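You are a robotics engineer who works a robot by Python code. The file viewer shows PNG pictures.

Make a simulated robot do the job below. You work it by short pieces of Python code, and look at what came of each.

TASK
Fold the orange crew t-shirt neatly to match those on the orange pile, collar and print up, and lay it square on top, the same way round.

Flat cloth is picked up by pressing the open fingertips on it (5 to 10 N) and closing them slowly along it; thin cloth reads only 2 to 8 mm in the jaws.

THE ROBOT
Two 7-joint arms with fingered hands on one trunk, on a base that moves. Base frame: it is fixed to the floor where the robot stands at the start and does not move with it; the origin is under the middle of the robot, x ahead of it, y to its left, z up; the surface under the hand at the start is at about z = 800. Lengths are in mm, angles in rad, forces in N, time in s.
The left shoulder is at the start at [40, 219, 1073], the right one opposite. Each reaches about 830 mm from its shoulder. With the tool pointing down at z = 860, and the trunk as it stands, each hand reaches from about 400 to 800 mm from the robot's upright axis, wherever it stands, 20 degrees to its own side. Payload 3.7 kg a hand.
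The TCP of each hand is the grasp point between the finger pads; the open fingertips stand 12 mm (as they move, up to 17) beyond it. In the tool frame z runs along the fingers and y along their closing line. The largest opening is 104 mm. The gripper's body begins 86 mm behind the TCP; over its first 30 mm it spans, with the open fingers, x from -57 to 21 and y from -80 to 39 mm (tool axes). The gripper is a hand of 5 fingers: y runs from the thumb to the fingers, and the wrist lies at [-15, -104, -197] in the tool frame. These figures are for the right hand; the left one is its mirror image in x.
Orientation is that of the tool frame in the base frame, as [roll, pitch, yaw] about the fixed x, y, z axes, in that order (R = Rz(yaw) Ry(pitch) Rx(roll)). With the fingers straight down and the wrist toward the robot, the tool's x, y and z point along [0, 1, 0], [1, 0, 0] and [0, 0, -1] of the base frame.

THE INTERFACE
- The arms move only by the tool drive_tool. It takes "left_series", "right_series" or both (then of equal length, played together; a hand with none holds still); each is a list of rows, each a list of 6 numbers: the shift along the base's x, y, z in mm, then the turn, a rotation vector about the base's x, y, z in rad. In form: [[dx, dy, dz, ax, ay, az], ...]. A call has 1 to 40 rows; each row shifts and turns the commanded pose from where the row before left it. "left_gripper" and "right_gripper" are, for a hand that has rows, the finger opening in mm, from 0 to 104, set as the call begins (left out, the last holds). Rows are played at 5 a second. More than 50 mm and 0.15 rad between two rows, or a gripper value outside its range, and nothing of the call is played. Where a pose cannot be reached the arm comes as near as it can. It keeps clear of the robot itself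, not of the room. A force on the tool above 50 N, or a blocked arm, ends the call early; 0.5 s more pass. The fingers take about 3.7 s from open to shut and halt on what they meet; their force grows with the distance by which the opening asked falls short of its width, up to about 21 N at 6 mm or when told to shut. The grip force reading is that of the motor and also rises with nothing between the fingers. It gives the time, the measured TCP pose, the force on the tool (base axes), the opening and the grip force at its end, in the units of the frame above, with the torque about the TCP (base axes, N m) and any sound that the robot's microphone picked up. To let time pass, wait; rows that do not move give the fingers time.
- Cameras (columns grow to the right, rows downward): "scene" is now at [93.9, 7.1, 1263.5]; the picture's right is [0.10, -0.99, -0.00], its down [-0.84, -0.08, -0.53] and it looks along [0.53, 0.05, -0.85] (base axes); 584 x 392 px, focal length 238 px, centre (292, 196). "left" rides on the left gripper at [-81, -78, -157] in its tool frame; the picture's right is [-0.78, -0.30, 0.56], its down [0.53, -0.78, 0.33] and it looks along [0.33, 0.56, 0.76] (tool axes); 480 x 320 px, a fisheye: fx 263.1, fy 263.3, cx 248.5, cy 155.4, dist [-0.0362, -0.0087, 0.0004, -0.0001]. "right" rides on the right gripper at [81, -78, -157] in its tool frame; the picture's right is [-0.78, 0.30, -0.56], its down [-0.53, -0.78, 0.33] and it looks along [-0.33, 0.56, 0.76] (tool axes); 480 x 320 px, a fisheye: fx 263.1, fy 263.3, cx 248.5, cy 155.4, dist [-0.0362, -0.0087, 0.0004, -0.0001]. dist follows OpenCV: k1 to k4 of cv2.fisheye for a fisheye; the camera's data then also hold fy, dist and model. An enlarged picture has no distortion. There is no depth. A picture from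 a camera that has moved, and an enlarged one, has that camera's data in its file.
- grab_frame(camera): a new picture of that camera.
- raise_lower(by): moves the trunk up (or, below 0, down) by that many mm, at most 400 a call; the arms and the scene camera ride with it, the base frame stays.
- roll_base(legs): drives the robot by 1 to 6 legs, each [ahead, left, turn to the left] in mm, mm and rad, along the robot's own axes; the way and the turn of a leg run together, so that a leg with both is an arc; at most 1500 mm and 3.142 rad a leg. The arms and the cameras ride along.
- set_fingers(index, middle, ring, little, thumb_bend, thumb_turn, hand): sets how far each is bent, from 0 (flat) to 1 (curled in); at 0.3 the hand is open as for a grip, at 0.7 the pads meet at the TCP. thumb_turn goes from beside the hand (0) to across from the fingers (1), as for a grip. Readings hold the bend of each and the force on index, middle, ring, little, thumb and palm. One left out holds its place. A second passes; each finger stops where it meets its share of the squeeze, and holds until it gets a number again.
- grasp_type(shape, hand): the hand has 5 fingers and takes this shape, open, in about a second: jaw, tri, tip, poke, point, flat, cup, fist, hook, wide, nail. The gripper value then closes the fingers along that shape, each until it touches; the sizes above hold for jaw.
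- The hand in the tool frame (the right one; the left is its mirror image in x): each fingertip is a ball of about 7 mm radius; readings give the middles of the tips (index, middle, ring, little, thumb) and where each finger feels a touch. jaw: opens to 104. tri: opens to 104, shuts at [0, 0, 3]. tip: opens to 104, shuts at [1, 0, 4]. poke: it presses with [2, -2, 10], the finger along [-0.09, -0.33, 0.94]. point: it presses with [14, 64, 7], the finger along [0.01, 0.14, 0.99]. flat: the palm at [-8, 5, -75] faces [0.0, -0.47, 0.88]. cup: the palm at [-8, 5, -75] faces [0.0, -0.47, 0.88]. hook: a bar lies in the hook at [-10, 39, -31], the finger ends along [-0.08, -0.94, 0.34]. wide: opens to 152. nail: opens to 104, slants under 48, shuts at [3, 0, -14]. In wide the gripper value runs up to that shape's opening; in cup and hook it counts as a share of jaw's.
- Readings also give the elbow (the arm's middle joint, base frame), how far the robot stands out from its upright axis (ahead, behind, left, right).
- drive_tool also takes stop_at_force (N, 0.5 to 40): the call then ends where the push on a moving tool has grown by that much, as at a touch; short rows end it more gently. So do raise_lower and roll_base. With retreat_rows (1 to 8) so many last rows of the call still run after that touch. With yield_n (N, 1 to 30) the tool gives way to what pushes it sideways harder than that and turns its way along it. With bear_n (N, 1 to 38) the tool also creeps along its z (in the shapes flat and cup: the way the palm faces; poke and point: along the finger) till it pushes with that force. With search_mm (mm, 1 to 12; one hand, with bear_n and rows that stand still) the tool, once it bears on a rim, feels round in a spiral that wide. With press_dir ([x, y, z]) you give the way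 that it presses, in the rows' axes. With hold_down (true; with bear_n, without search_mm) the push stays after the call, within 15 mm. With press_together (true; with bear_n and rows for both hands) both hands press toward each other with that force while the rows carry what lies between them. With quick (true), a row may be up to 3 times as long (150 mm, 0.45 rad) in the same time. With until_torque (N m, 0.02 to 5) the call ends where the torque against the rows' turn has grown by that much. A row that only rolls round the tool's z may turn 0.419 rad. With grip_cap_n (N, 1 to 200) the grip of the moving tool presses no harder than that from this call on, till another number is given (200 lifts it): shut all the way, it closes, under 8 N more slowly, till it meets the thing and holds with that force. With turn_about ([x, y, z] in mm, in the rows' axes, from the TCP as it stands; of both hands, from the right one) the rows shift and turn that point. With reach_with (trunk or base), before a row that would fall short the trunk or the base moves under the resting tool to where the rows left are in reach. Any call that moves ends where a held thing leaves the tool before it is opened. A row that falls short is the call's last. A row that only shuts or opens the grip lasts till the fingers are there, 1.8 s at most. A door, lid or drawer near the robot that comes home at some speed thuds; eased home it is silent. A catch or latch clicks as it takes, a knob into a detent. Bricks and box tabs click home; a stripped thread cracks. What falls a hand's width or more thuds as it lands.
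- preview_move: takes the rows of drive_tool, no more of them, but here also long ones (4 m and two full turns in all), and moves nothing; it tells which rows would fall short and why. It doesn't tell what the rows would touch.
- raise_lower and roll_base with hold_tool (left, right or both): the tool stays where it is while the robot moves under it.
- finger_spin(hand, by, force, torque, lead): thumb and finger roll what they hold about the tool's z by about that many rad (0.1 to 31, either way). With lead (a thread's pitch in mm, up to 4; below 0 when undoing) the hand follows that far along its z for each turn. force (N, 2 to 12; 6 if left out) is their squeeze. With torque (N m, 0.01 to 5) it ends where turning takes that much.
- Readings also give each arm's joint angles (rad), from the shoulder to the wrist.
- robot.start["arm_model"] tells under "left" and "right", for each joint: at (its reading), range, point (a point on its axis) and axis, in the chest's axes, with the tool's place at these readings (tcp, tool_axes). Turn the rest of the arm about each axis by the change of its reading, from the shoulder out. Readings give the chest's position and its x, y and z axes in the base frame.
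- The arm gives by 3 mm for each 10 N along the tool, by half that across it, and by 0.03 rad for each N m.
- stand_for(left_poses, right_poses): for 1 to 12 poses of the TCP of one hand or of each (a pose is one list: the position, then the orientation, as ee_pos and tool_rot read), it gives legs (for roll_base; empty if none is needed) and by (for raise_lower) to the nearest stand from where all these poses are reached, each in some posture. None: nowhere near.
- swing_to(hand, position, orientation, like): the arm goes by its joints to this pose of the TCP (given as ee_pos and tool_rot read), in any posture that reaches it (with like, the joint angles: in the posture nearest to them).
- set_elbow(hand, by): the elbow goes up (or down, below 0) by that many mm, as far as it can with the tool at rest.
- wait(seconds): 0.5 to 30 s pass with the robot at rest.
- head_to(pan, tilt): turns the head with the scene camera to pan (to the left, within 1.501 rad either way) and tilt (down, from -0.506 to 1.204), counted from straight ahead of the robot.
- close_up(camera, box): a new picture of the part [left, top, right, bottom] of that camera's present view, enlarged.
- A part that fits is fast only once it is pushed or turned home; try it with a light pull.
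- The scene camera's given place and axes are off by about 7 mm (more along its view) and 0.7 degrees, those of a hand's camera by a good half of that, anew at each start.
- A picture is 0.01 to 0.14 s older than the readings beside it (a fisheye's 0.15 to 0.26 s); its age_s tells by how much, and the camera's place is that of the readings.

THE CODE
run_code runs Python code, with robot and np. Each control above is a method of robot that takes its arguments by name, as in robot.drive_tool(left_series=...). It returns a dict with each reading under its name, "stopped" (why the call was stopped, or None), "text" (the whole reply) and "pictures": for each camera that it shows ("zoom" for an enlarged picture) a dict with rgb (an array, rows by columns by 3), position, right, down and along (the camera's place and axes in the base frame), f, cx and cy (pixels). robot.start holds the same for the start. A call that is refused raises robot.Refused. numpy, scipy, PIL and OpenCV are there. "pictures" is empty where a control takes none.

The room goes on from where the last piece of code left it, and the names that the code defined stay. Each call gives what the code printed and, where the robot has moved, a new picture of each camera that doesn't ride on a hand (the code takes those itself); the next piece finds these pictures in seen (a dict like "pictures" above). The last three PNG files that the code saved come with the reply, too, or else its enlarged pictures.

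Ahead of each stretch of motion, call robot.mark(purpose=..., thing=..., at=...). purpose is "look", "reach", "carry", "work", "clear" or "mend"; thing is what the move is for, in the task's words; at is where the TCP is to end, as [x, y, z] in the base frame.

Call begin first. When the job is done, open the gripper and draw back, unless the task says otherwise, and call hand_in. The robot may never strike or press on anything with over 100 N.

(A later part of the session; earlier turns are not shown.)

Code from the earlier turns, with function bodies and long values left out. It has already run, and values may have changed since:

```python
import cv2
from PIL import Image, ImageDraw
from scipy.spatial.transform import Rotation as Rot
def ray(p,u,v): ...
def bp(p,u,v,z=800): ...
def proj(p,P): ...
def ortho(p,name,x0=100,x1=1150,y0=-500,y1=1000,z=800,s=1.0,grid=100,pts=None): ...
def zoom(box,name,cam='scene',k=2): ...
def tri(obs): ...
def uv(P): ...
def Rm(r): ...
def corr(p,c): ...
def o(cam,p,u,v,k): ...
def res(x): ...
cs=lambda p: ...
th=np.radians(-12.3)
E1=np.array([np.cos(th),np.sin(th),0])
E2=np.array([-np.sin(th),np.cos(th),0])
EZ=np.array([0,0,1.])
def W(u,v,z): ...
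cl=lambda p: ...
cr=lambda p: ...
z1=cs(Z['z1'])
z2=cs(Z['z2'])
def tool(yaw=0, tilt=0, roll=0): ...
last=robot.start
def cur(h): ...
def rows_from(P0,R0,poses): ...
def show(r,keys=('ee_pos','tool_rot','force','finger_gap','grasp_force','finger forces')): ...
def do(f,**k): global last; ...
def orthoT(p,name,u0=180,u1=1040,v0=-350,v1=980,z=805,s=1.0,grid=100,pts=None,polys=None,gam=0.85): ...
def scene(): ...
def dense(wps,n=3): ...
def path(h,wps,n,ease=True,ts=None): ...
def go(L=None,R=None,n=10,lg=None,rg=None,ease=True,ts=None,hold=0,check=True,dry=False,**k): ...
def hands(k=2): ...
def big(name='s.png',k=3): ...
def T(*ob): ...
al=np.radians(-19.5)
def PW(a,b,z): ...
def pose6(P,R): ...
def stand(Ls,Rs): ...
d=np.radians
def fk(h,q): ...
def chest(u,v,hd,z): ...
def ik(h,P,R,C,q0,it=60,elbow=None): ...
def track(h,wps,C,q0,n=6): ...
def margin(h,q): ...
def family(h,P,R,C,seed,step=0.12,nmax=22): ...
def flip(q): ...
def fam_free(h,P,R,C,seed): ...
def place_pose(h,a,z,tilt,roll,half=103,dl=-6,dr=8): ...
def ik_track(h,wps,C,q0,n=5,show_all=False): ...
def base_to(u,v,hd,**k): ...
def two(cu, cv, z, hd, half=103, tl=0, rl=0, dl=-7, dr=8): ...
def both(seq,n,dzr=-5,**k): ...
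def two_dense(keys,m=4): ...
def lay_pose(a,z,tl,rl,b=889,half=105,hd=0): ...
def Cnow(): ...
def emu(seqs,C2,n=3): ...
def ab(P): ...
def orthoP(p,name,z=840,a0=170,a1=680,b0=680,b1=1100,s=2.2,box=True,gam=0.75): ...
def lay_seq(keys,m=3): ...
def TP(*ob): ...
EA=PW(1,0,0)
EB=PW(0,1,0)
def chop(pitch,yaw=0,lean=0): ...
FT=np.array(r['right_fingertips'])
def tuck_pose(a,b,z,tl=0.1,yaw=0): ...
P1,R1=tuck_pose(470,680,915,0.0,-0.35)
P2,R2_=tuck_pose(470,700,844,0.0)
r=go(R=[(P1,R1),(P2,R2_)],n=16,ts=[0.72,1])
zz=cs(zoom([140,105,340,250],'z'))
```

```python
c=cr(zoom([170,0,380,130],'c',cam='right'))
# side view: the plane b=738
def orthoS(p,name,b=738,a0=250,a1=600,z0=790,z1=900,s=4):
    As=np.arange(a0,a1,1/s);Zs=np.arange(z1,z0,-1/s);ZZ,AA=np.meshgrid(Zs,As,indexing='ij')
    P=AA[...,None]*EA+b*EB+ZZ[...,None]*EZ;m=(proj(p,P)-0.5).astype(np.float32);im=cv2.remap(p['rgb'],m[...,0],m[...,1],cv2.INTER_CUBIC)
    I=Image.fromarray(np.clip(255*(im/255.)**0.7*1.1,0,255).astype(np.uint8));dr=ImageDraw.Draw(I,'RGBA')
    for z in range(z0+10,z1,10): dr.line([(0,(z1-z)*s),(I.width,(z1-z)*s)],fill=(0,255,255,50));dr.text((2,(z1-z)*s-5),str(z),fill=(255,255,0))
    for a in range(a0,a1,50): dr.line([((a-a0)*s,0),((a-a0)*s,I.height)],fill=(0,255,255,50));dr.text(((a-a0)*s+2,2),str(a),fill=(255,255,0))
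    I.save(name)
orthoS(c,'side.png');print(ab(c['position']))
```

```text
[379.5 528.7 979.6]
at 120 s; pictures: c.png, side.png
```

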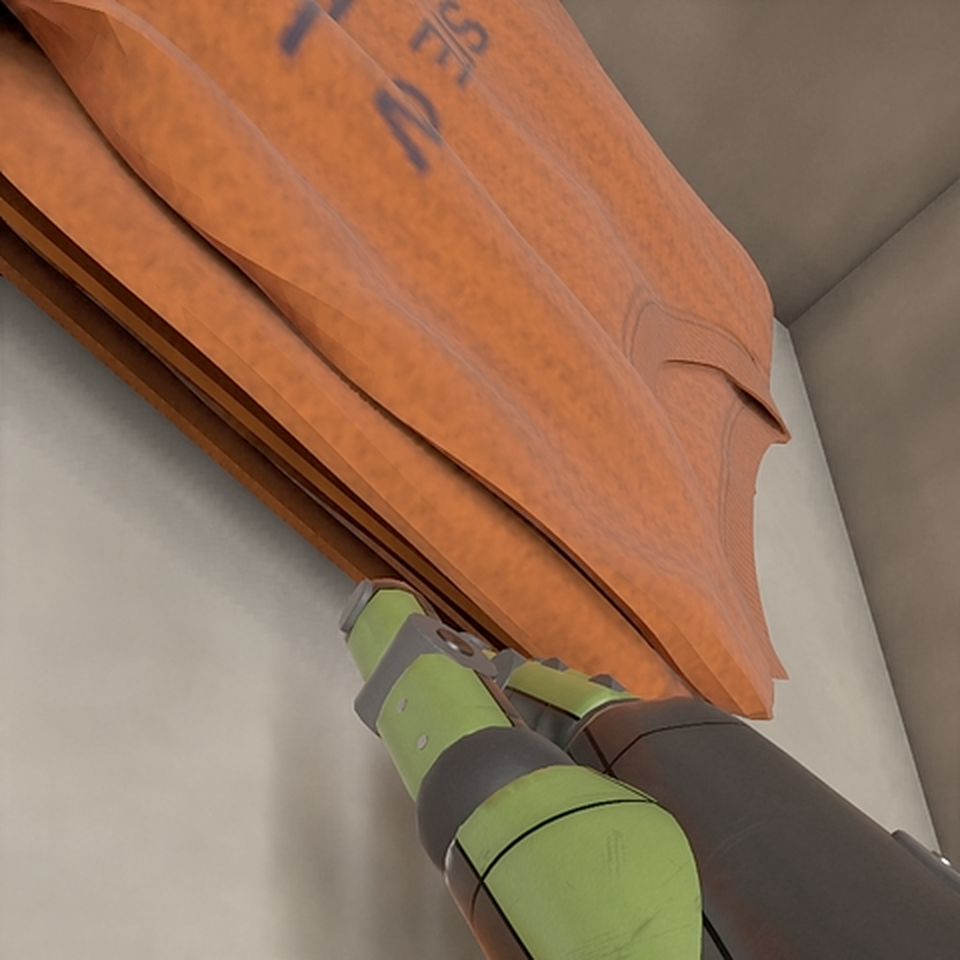

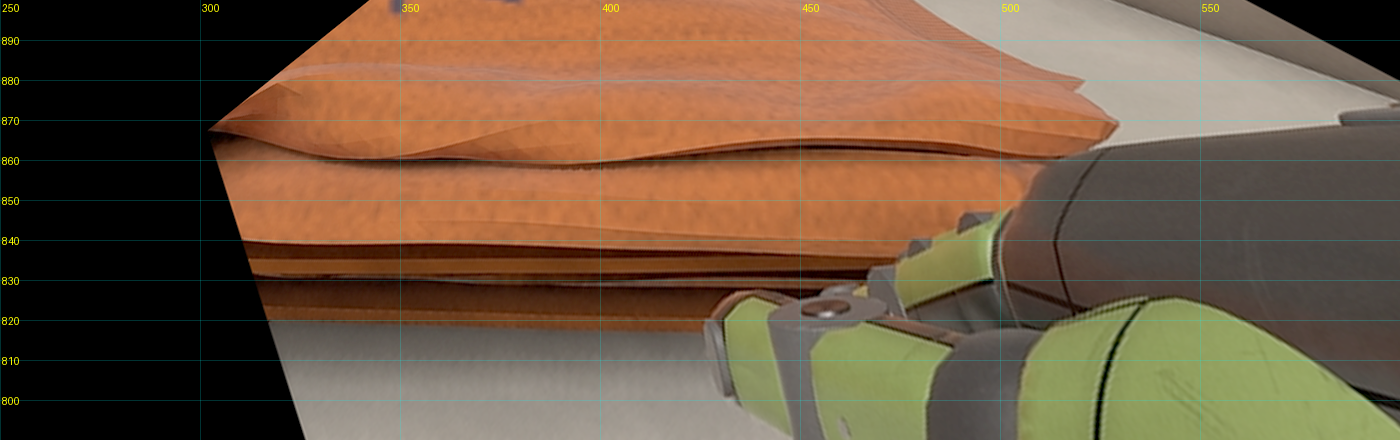

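```python
robot.mark(purpose='work',thing='orange crew t-shirt: tuck in the lower edge',at=[float(a) for a in tuck_pose(470,755,846,0.0)[0]])
r=go(R=[tuck_pose(470,755,846,0.0)],n=8,stop_at_force=3)
print(ab(cur('right')[0]+cur('right')[1]@FT[1]))
p=scene();zz=cs(zoom([140,105,340,250],'z'));orthoP(zz,'op.png',z=855)
```

```text
t 122.6 stopped None base [245.4, 427.7, -0.134] chest z 1182.1
  left uv [589.4 838.9 984.7] {'ee_pos': [754.6, 694.1, 984.7], 'tool_rot': [3.024, -0.279, 0.92], 'force': [-0.1, 0.0, -0.2], 'finger_gap': 40.6, 'grasp_force': 0.2, 'finger forces': [0.1, 0.0, 0.0, 0.0, 0.0, 0.0]}
  right uv [653.2 465.5 826.1] {'ee_pos': [737.4, 315.7, 826.1], 'tool_rot': [-3.136, -0.002, 2.587], 'force': [-0.3, -0.5, 0.1], 'finger_gap': 0.0, 'grasp_force': 0.1, 'finger forces': [0.0, 0.0, 0.1, 0.0, 0.0, 0.0]}
[470.  760.5 842. ]
at 123 s; pictures: scene, z.png, op.png
```

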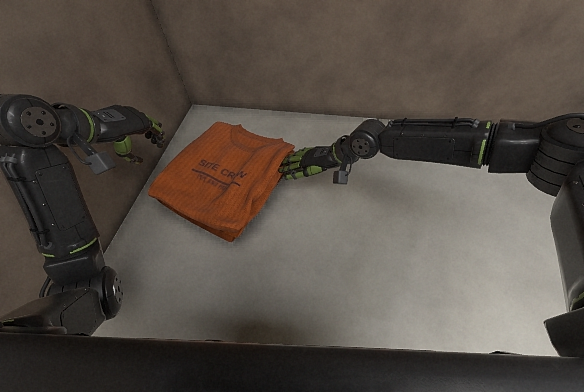

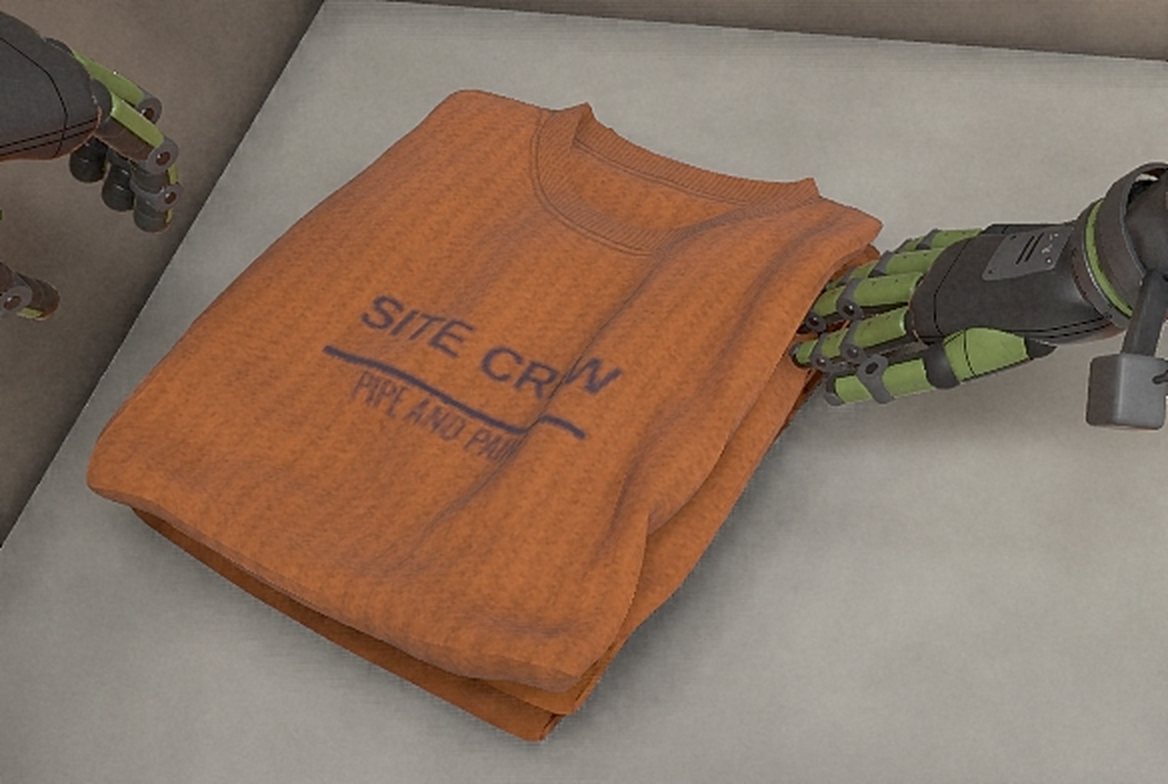

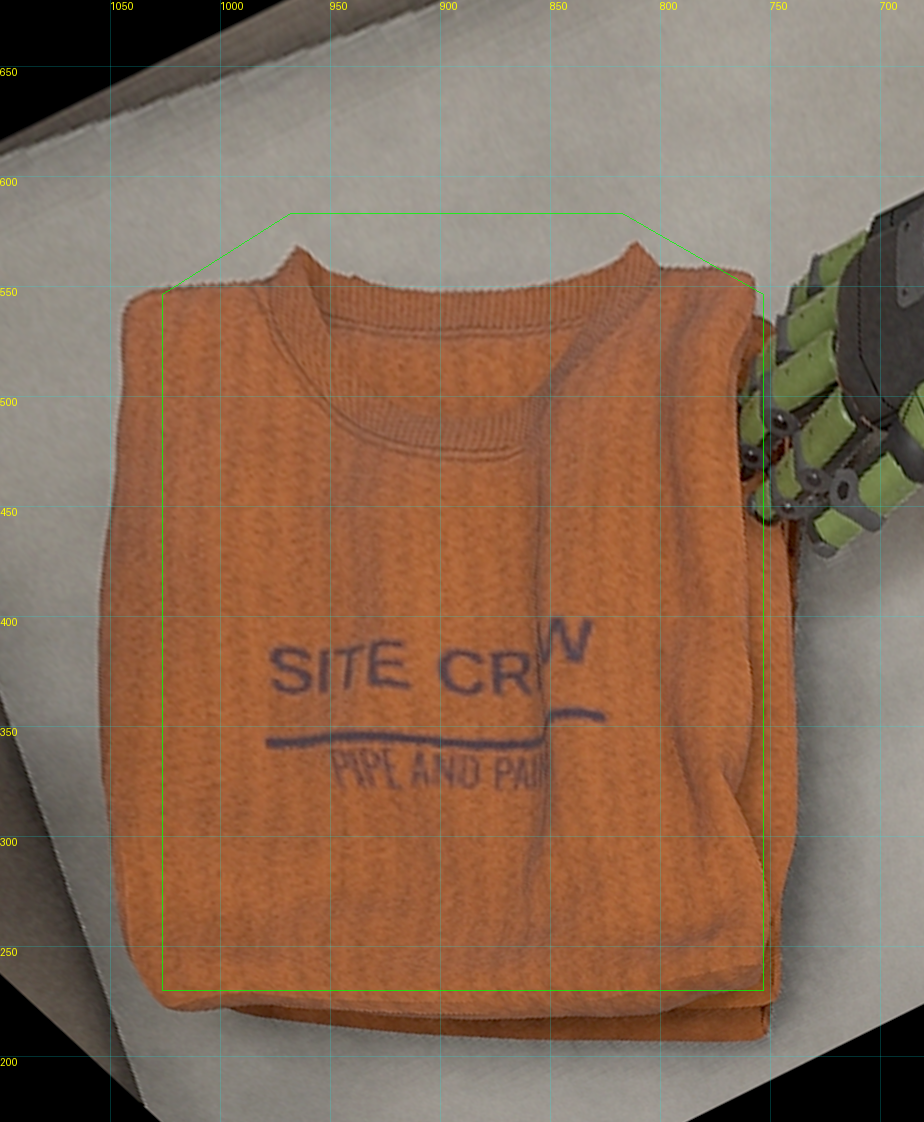

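```python
robot.mark(purpose='work',thing='orange crew t-shirt: tuck in the lower edge',at=[float(a) for a in tuck_pose(350,755,847,0.0)[0]])
r=go(R=[tuck_pose(466,722,845,0.0),tuck_pose(420,705,846,0.0,-0.05),tuck_pose(352,706,847,0.0,-0.1)],n=10)
print(r['right_joint angles'],uv(r['right_elbow']))
p=scene();zz=cs(zoom([140,105,340,250],'z'));orthoP(zz,'op.png',z=855);H=hands()
```

```text
t 125.0 stopped None base [245.4, 427.7, -0.134] chest z 1180.4
  left uv [589.2 839.  984.8] {'ee_pos': [754.4, 694.2, 984.8], 'tool_rot': [3.022, -0.279, 0.92], 'force': [0.1, 0.2, 0.1], 'finger_gap': 40.6, 'grasp_force': 0.1, 'finger forces': [0.1, 0.0, 0.1, 0.0, 0.0, 0.0]}
  right uv [517.3 464.6 827.5] {'ee_pos': [604.4, 343.7, 827.5], 'tool_rot': [3.141, 0.0, 2.483], 'force': [0.3, -0.3, -0.3], 'finger_gap': 0.0, 'grasp_force': 0.1, 'finger forces': [0.1, 0.0, 0.0, 0.1, 0.1, 0.0]}
[1.34, 0.698, -1.878, 2.103, 0.771, -0.723, 0.668] [ 466.6   85.3 1114.9]
at 125 s; pictures: scene, z.png, op.png, hands.png
```

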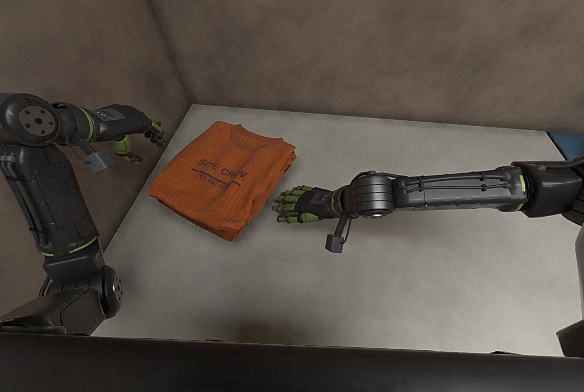

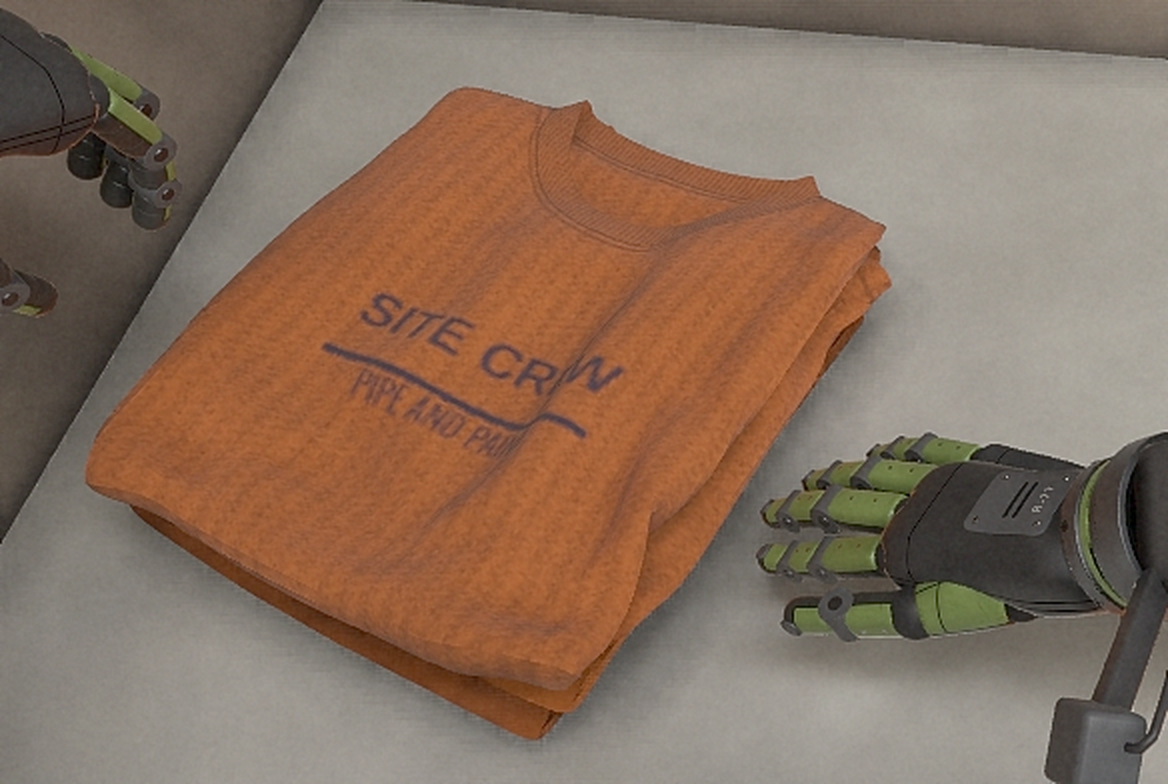

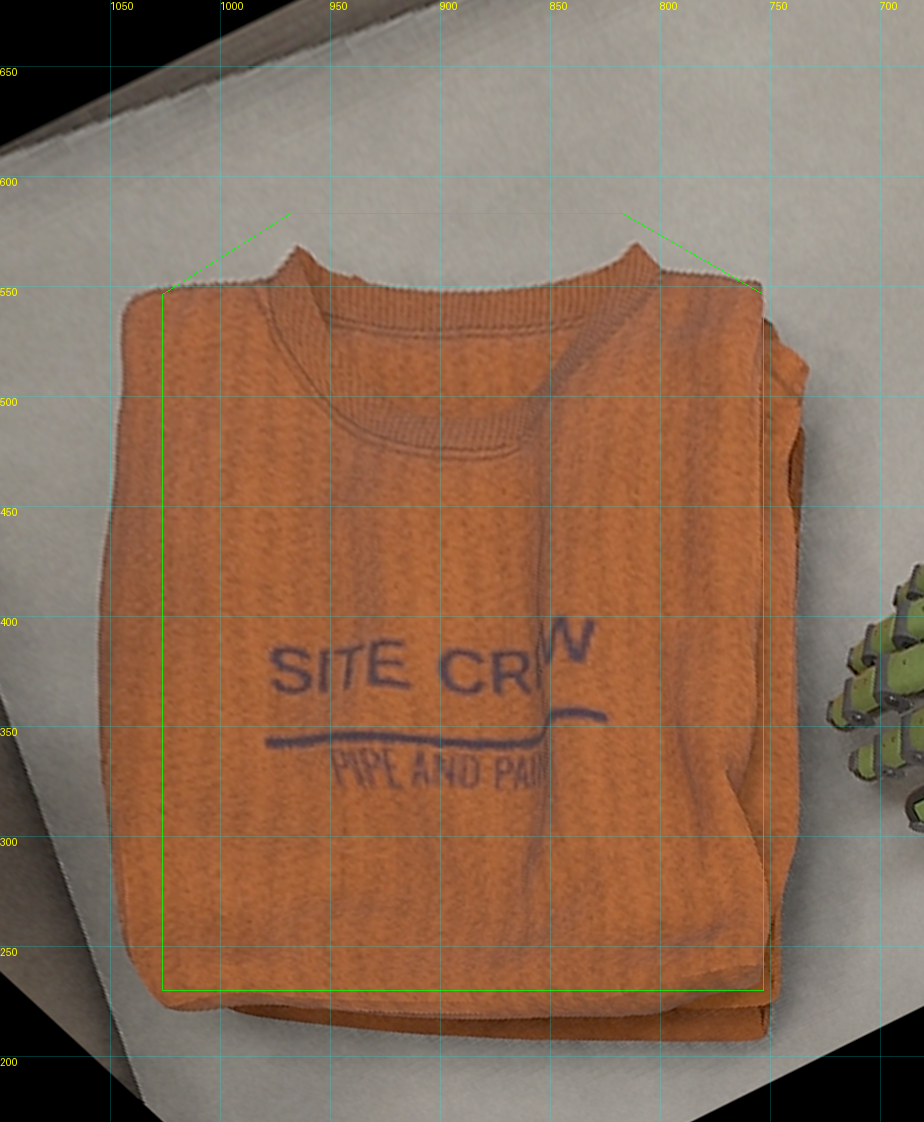

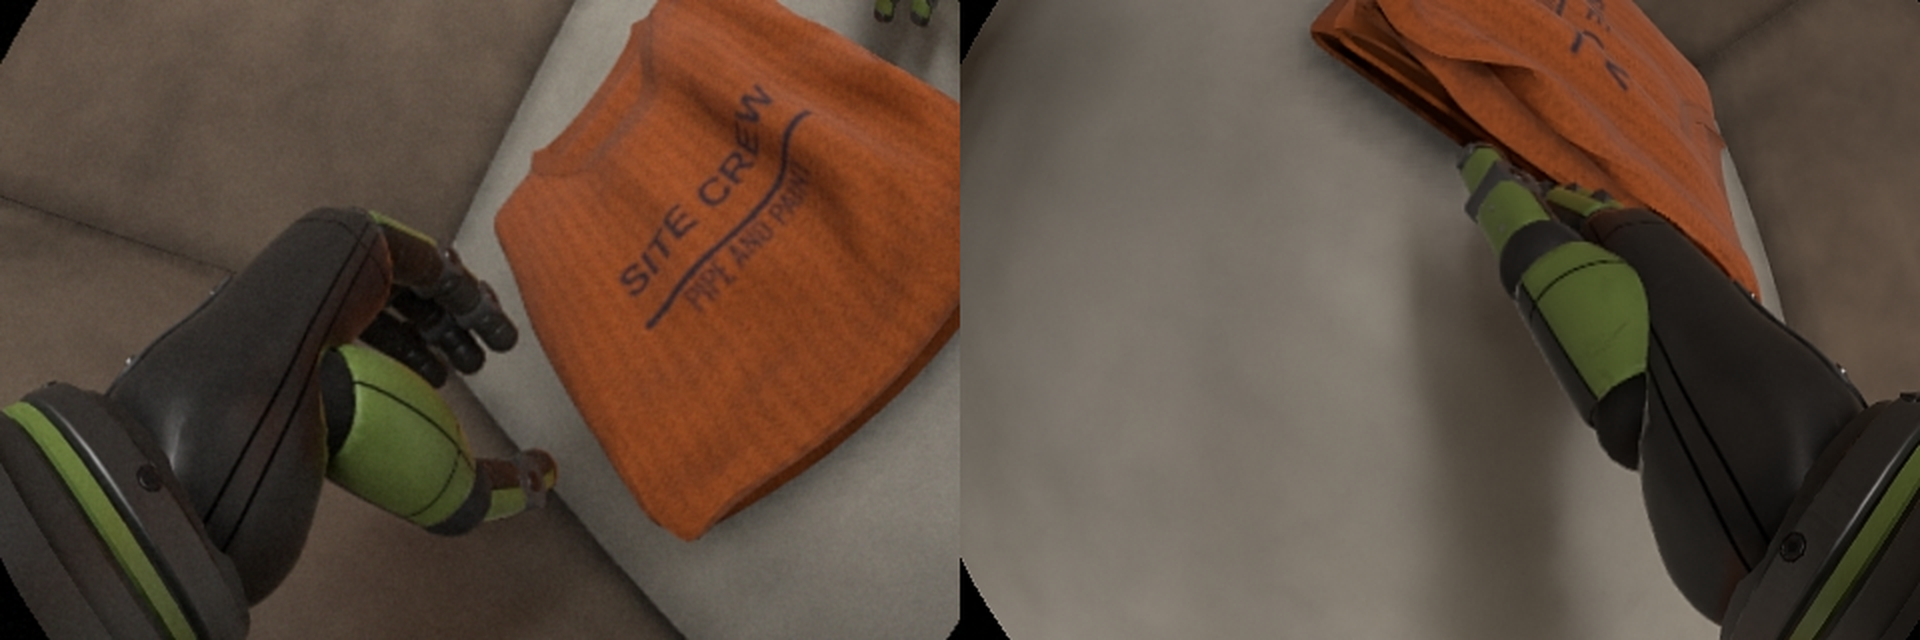

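```python
r=go(R=[tuck_pose(352,760,849,0.0,-0.1)],n=8,stop_at_force=3)
robot.mark(purpose='clear',thing='orange crew t-shirt',at=[float(a) for a in tuck_pose(380,640,960,0.0,-0.2)[0]])
r=go(R=[tuck_pose(352,722,849,0.0,-0.1),tuck_pose(360,680,880,0.0,-0.15),tuck_pose(380,640,960,0.0,-0.2)],n=10)
p=scene();zz=cs(zoom([140,105,340,250],'z'));orthoP(zz,'op.png',z=855);H=hands()
```

```text
t 127.7 stopped None base [245.4, 427.7, -0.134] chest z 1180.5
  left uv [589.3 839.  984.8] {'ee_pos': [754.5, 694.2, 984.8], 'tool_rot': [3.022, -0.279, 0.92], 'force': [0.2, 0.1, 0.1], 'finger_gap': 40.6, 'grasp_force': 0.0, 'finger forces': [0.0, 0.1, 0.0, 0.1, 0.0, 0.0]}
  right uv [534.9 514.6 828.8] {'ee_pos': [632.2, 388.8, 828.8], 'tool_rot': [3.14, 0.002, 2.485], 'force': [-0.1, -0.6, 0.4], 'finger_gap': 0.0, 'grasp_force': 0.1, 'finger forces': [0.0, 0.0, 0.0, 0.1, 0.0, 0.0]}
t 130.5 stopped None base [245.4, 427.7, -0.134] chest z 1180.6
  left uv [588.8 838.9 984.7] {'ee_pos': [754.0, 694.2, 984.7], 'tool_rot': [3.024, -0.279, 0.92], 'force': [0.0, 0.0, 0.1], 'finger_gap': 40.6, 'grasp_force': 0.1, 'finger forces': [0.0, 0.0, 0.1, 0.0, 0.0, 0.0]}
  right uv [513.5 398.8 939.8] {'ee_pos': [586.7, 280.2, 939.8], 'tool_rot': [3.138, 0.001, 2.388], 'force': [0.0, -0.4, -0.1], 'finger_gap': 0.0, 'grasp_force': 0.2, 'finger forces': [0.1, 0.0, 0.0, 0.0, 0.0, 0.0]}
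at 131 s; pictures: scene, z.png, op.png, hands.png
```

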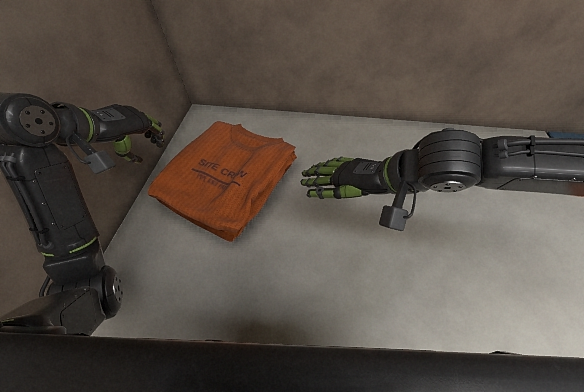

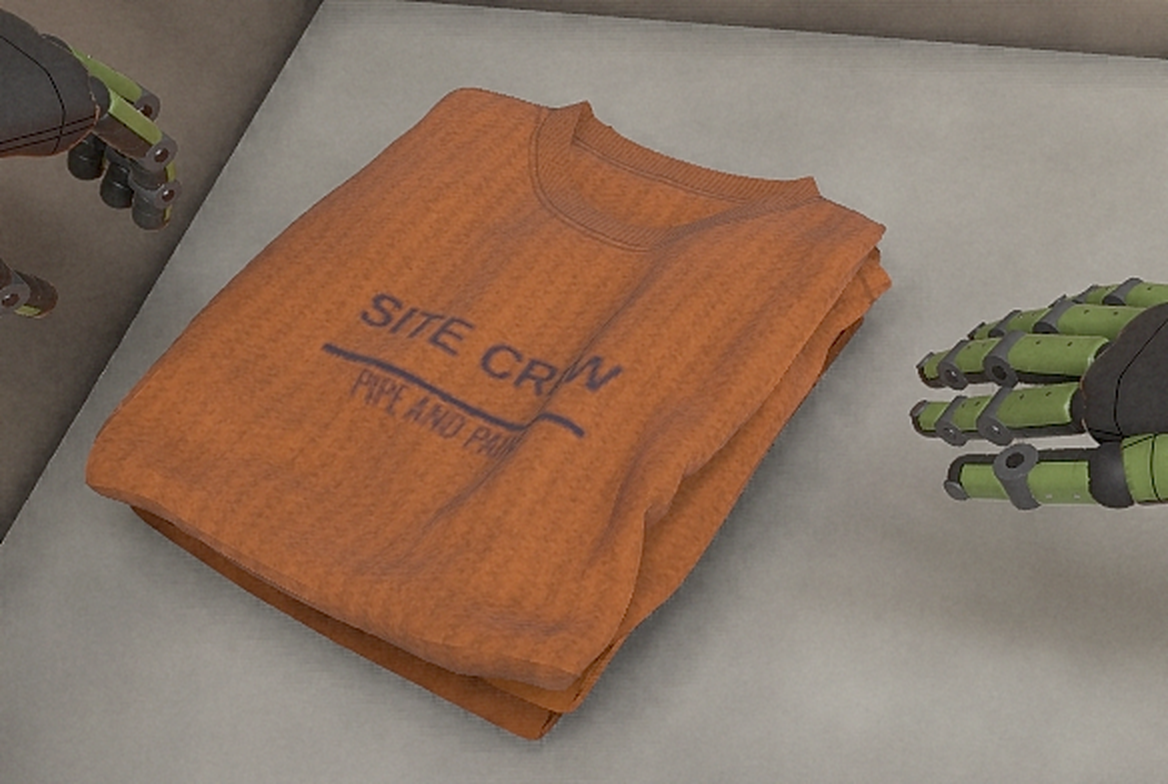

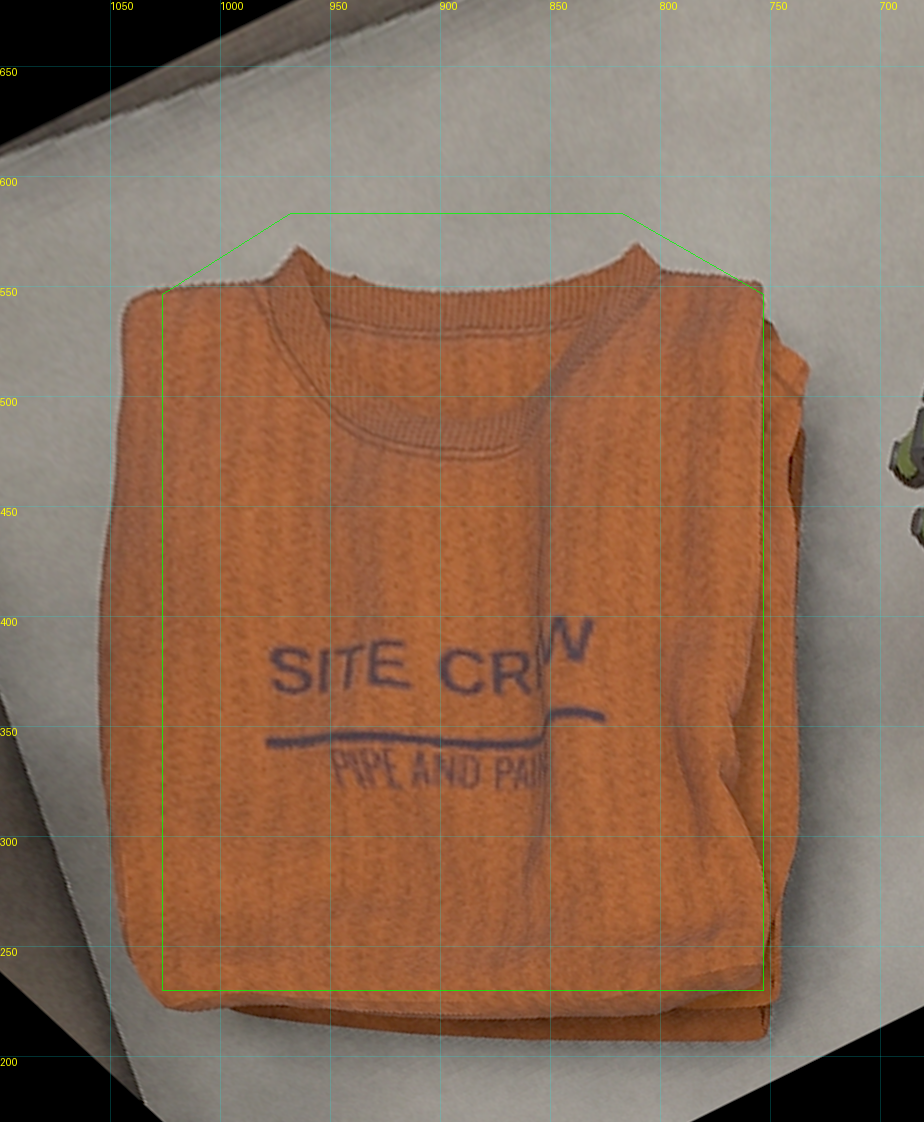

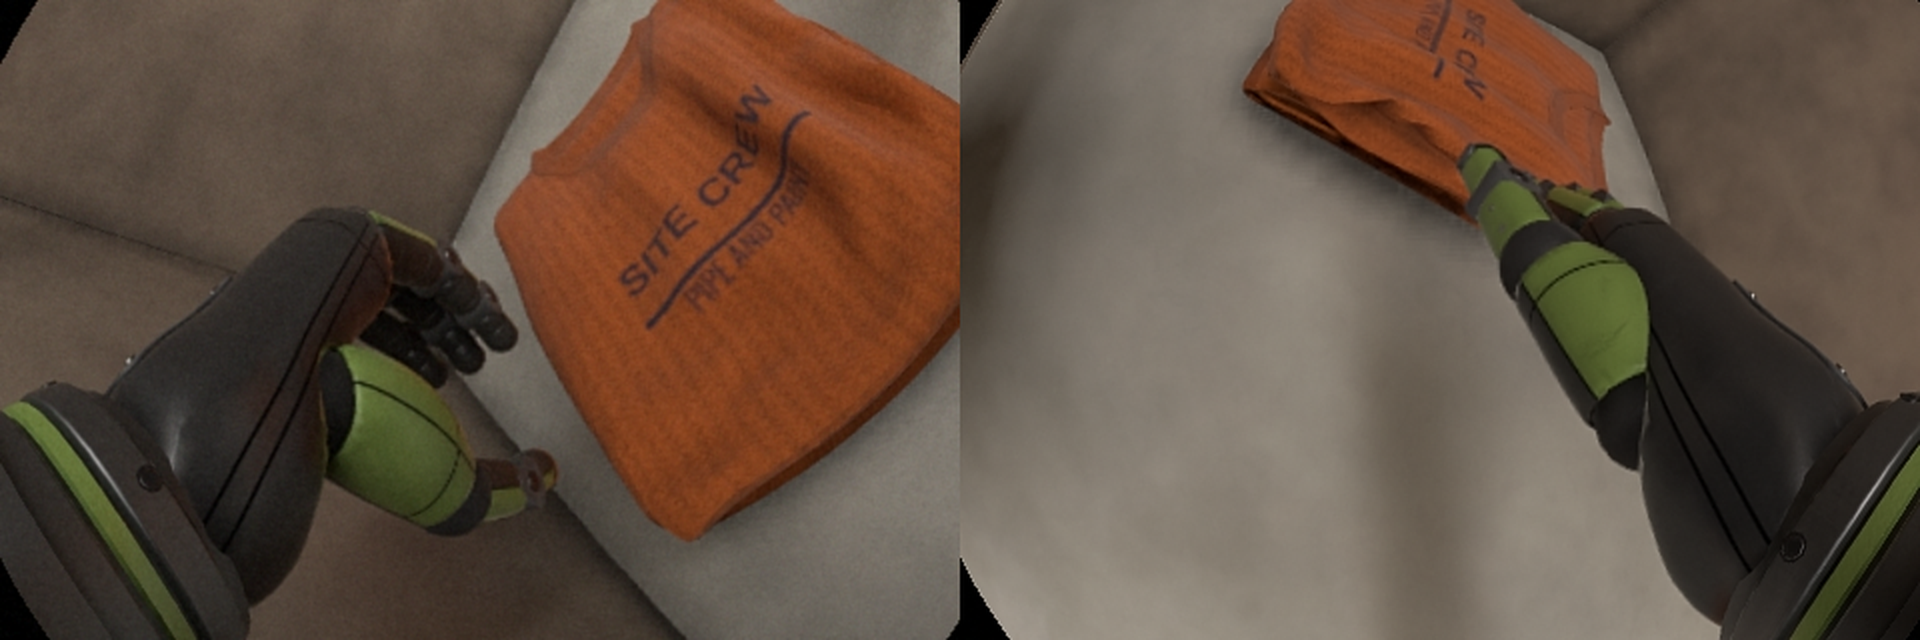

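```python
robot.mark(purpose='clear',thing='orange crew t-shirt',at=[float(a) for a in cur('left')[0]-200*E1-110*E2])
r=do('roll_base',legs=[[-205.,-95.,0.]])
r=do('grasp_type',shape='jaw',hand='right')
Pl,Rl=cur('left');Pr,Rr_=cur('right')
r=go(L=[(Pl-40*E2-10*E1+10*EZ,tool(th+d(-15),0.1,0.1))],R=[(Pr-160*E2+40*E1+50*EZ,tool(th+d(35),0.0))],n=12,lg=104,rg=104)
print(uv(r['left_elbow']),r['stands out'])
p=big();q=proj(p,PW(400,890,850));zz=cs(zoom([int(q[0]-85),int(q[1]-55),int(q[0]+85),int(q[1]+59)],'z'));orthoP(zz,'op.png',z=855)
```

```text
t 132.6 stopped None base [29.7, 360.7, -0.135] chest z 1180.4
  left uv [392.1 725.7 985.2] {'ee_pos': [537.7, 625.5, 985.2], 'tool_rot': [3.022, -0.279, 0.916], 'force': [0.1, 0.1, -0.1], 'finger_gap': 40.6, 'grasp_force': 0.1, 'finger forces': [0.1, 0.0, 0.0, 0.1, 0.0, 0.0]}
  right uv [315.8 286.2 940. ] {'ee_pos': [369.5, 212.4, 940.0], 'tool_rot': [-3.14, -0.002, 2.384], 'force': [0.1, -0.5, 0.1], 'finger_gap': 0.0, 'grasp_force': 0.0, 'finger forces': [0.1, 0.1, 0.0, 0.1, 0.0, 0.1]}
t 133.5 stopped None base [29.6, 360.6, -0.135] chest z 1180.4
  left uv [392.2 725.9 985.2] {'ee_pos': [537.8, 625.7, 985.2], 'tool_rot': [3.022, -0.279, 0.916], 'force': [0.1, 0.3, 0.0], 'finger_gap': 40.6, 'grasp_force': 0.0, 'finger forces': [0.1, 0.1, 0.1, 0.1, 0.0, 0.0]}
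  right uv [315.7 286.3 939.9] {'ee_pos': [369.5, 212.5, 939.9], 'tool_rot': [-3.14, -0.002, 2.386], 'force': [0.2, -0.5, -0.1], 'finger_gap': 100.1, 'grasp_force': 0.1, 'finger forces': [0.0, 0.1, 0.0, 0.0, 0.0, 0.1]}
t 137.0 stopped None base [29.6, 360.6, -0.135] chest z 1180.1
  left uv [382.2 686.4 994.7] {'ee_pos': [519.6, 589.2, 994.7], 'tool_rot': [3.045, -0.099, 1.106], 'force': [0.2, 0.1, -0.2], 'finger_gap': 98.0, 'grasp_force': 0.0, 'finger forces': [0.0, 0.1, 0.0, 0.0, 0.0, 0.0]}
  right uv [355.4 126.5 990.2] {'ee_pos': [374.2, 47.9, 990.2], 'tool_rot': [-3.138, 0.002, 1.965], 'force': [-0.2, 0.0, -0.1], 'finger_gap': 99.0, 'grasp_force': 0.0, 'finger forces': [0.0, 0.0, 0.0, 0.1, 0.0, 0.0]}
[ 84.6 775.8 955. ] [530.0, 330.0, 480.0, 600.0]
at 137 s; pictures: scene, s.png, z.png, op.png
```

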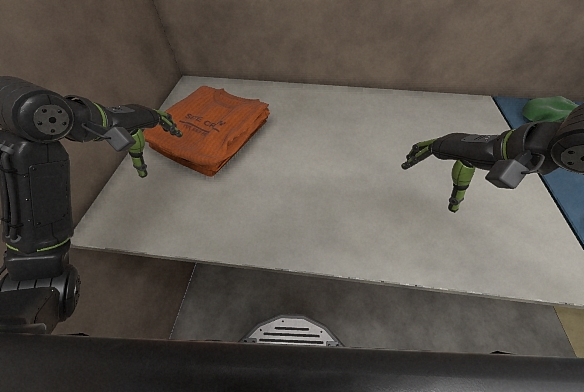

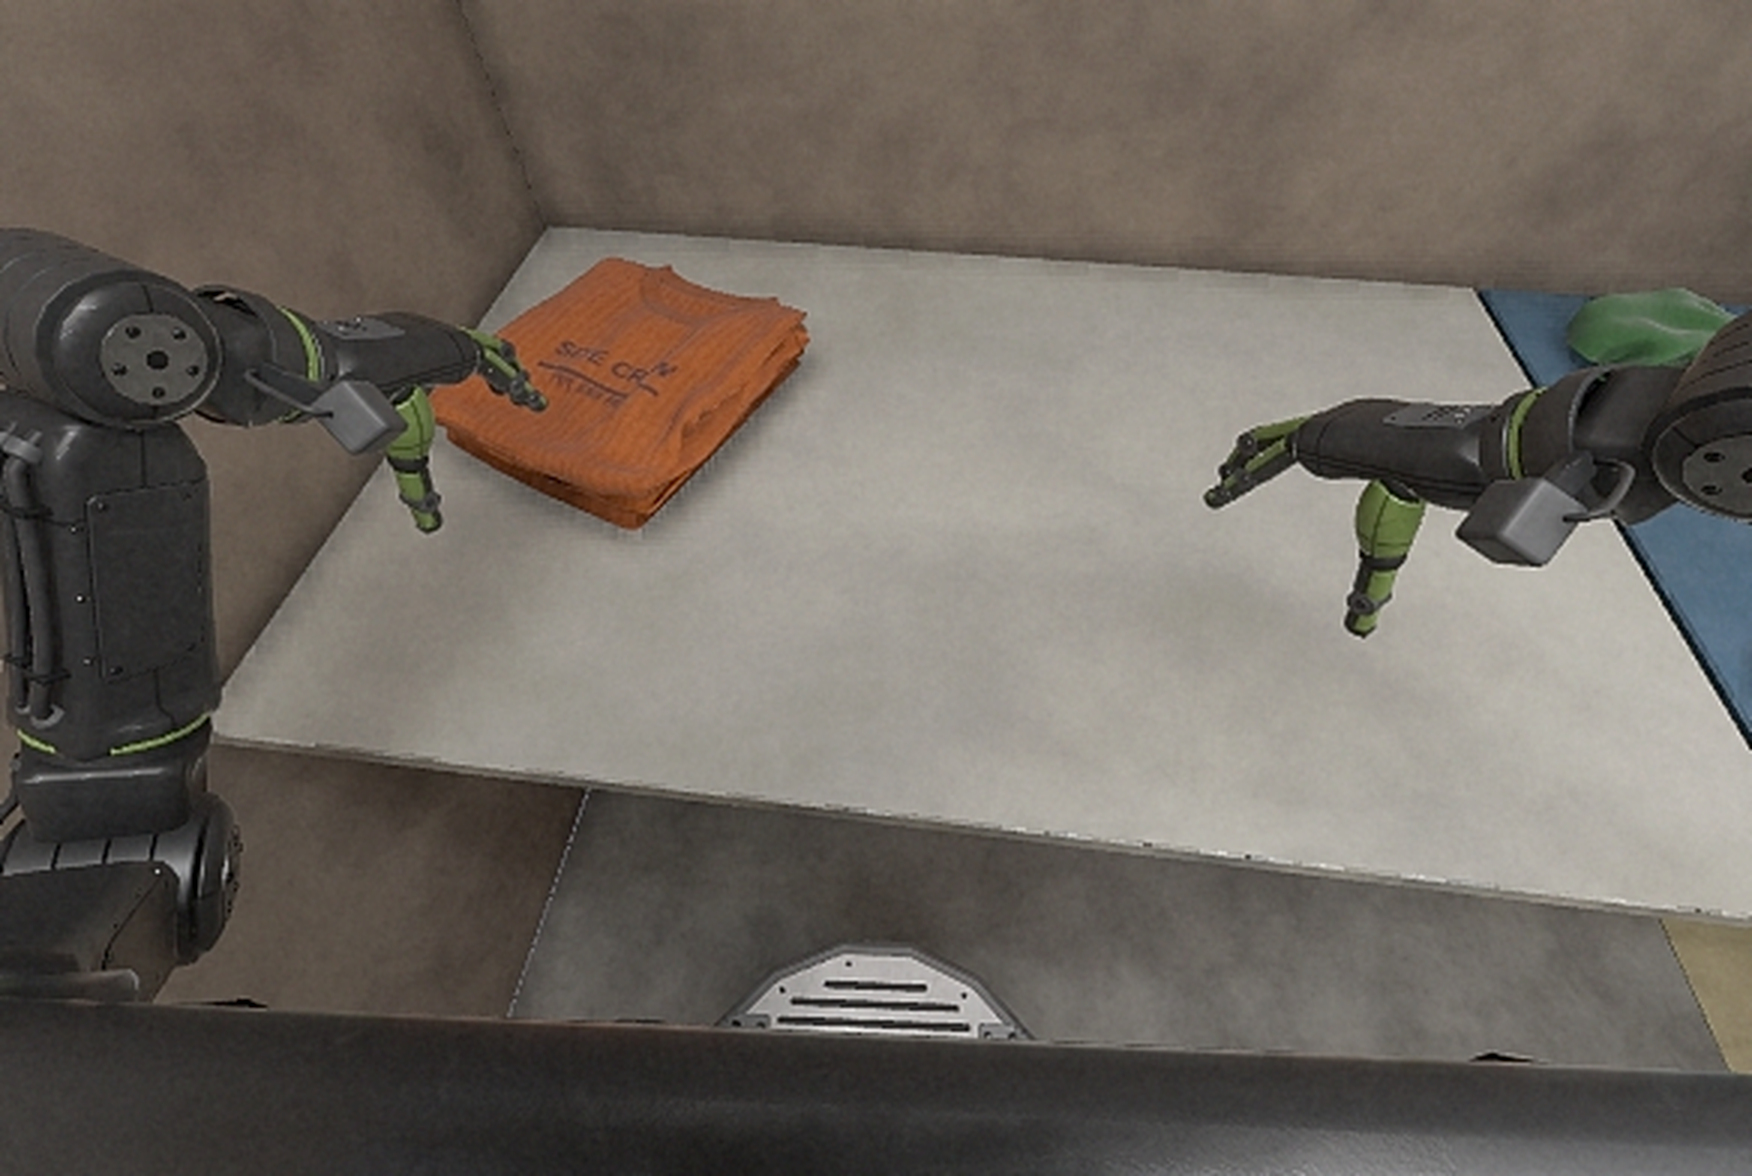

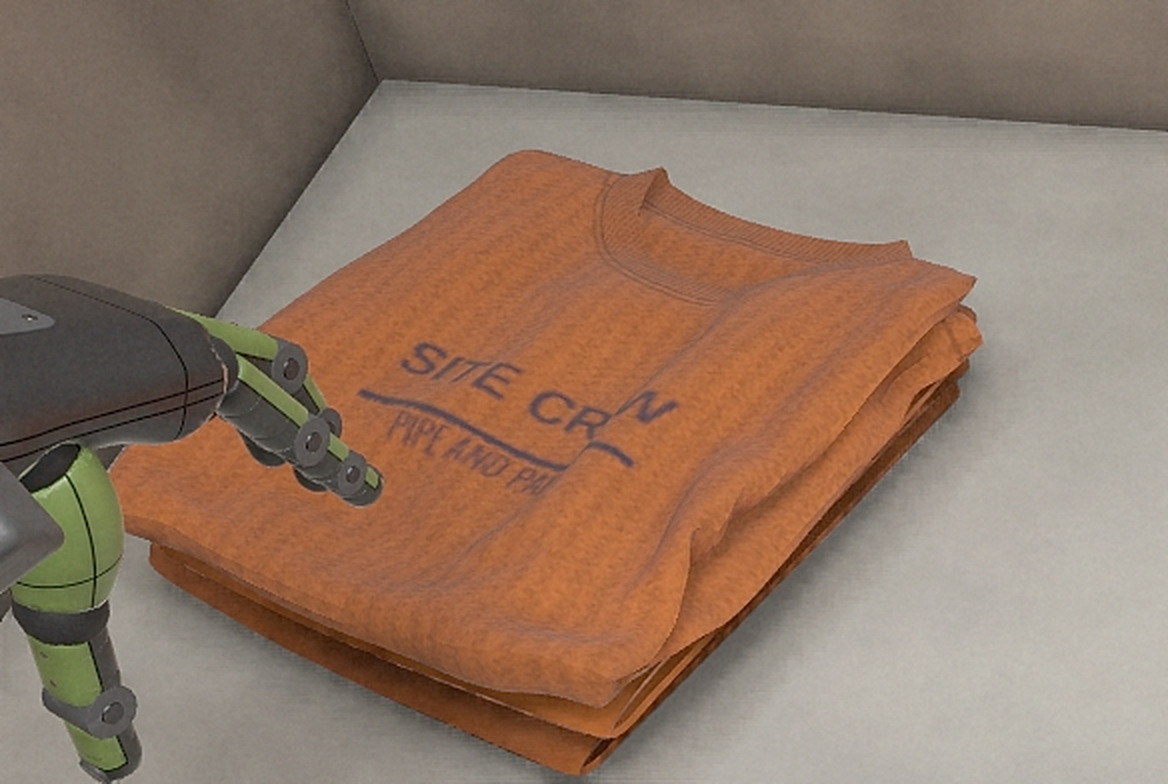

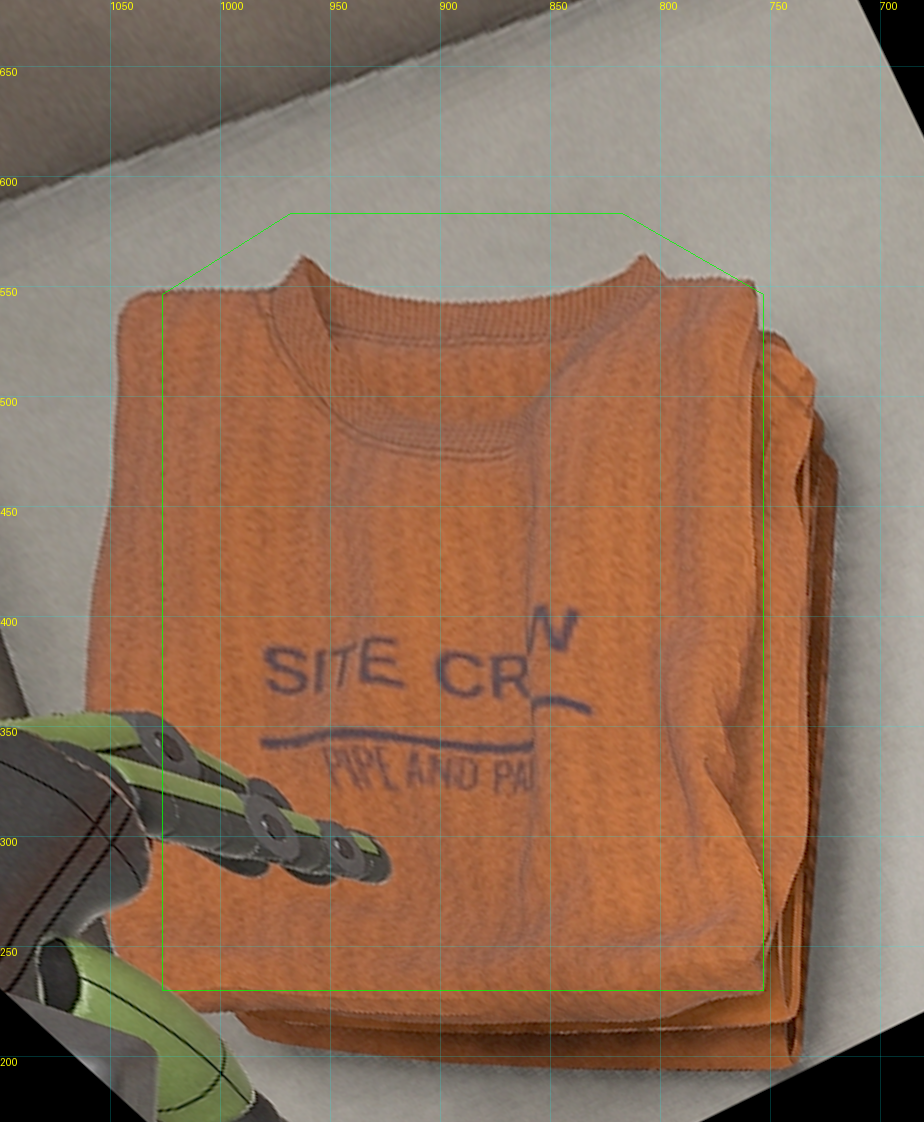

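```python
print('pile corner now',ab(bp(zz,582/2,775/2,803)),'at start',ab(bp(z1,660/2,668/2,803)))
print('far corner now',ab(bp(zz,957/2,398/2,803)),'at start',ab(bp(z2,932/2,530/2,803)))
Hh=hands();orthoP(Hh['left'],'opl.png',z=858)
```

```text
pile corner now [224.4 777.9 803. ] at start [221.5 783.6 803. ]
far corner now [520.7 756.9 803. ] at start [521.5 758.4 803. ]
at 137 s; pictures: hands.png, opl.png
```

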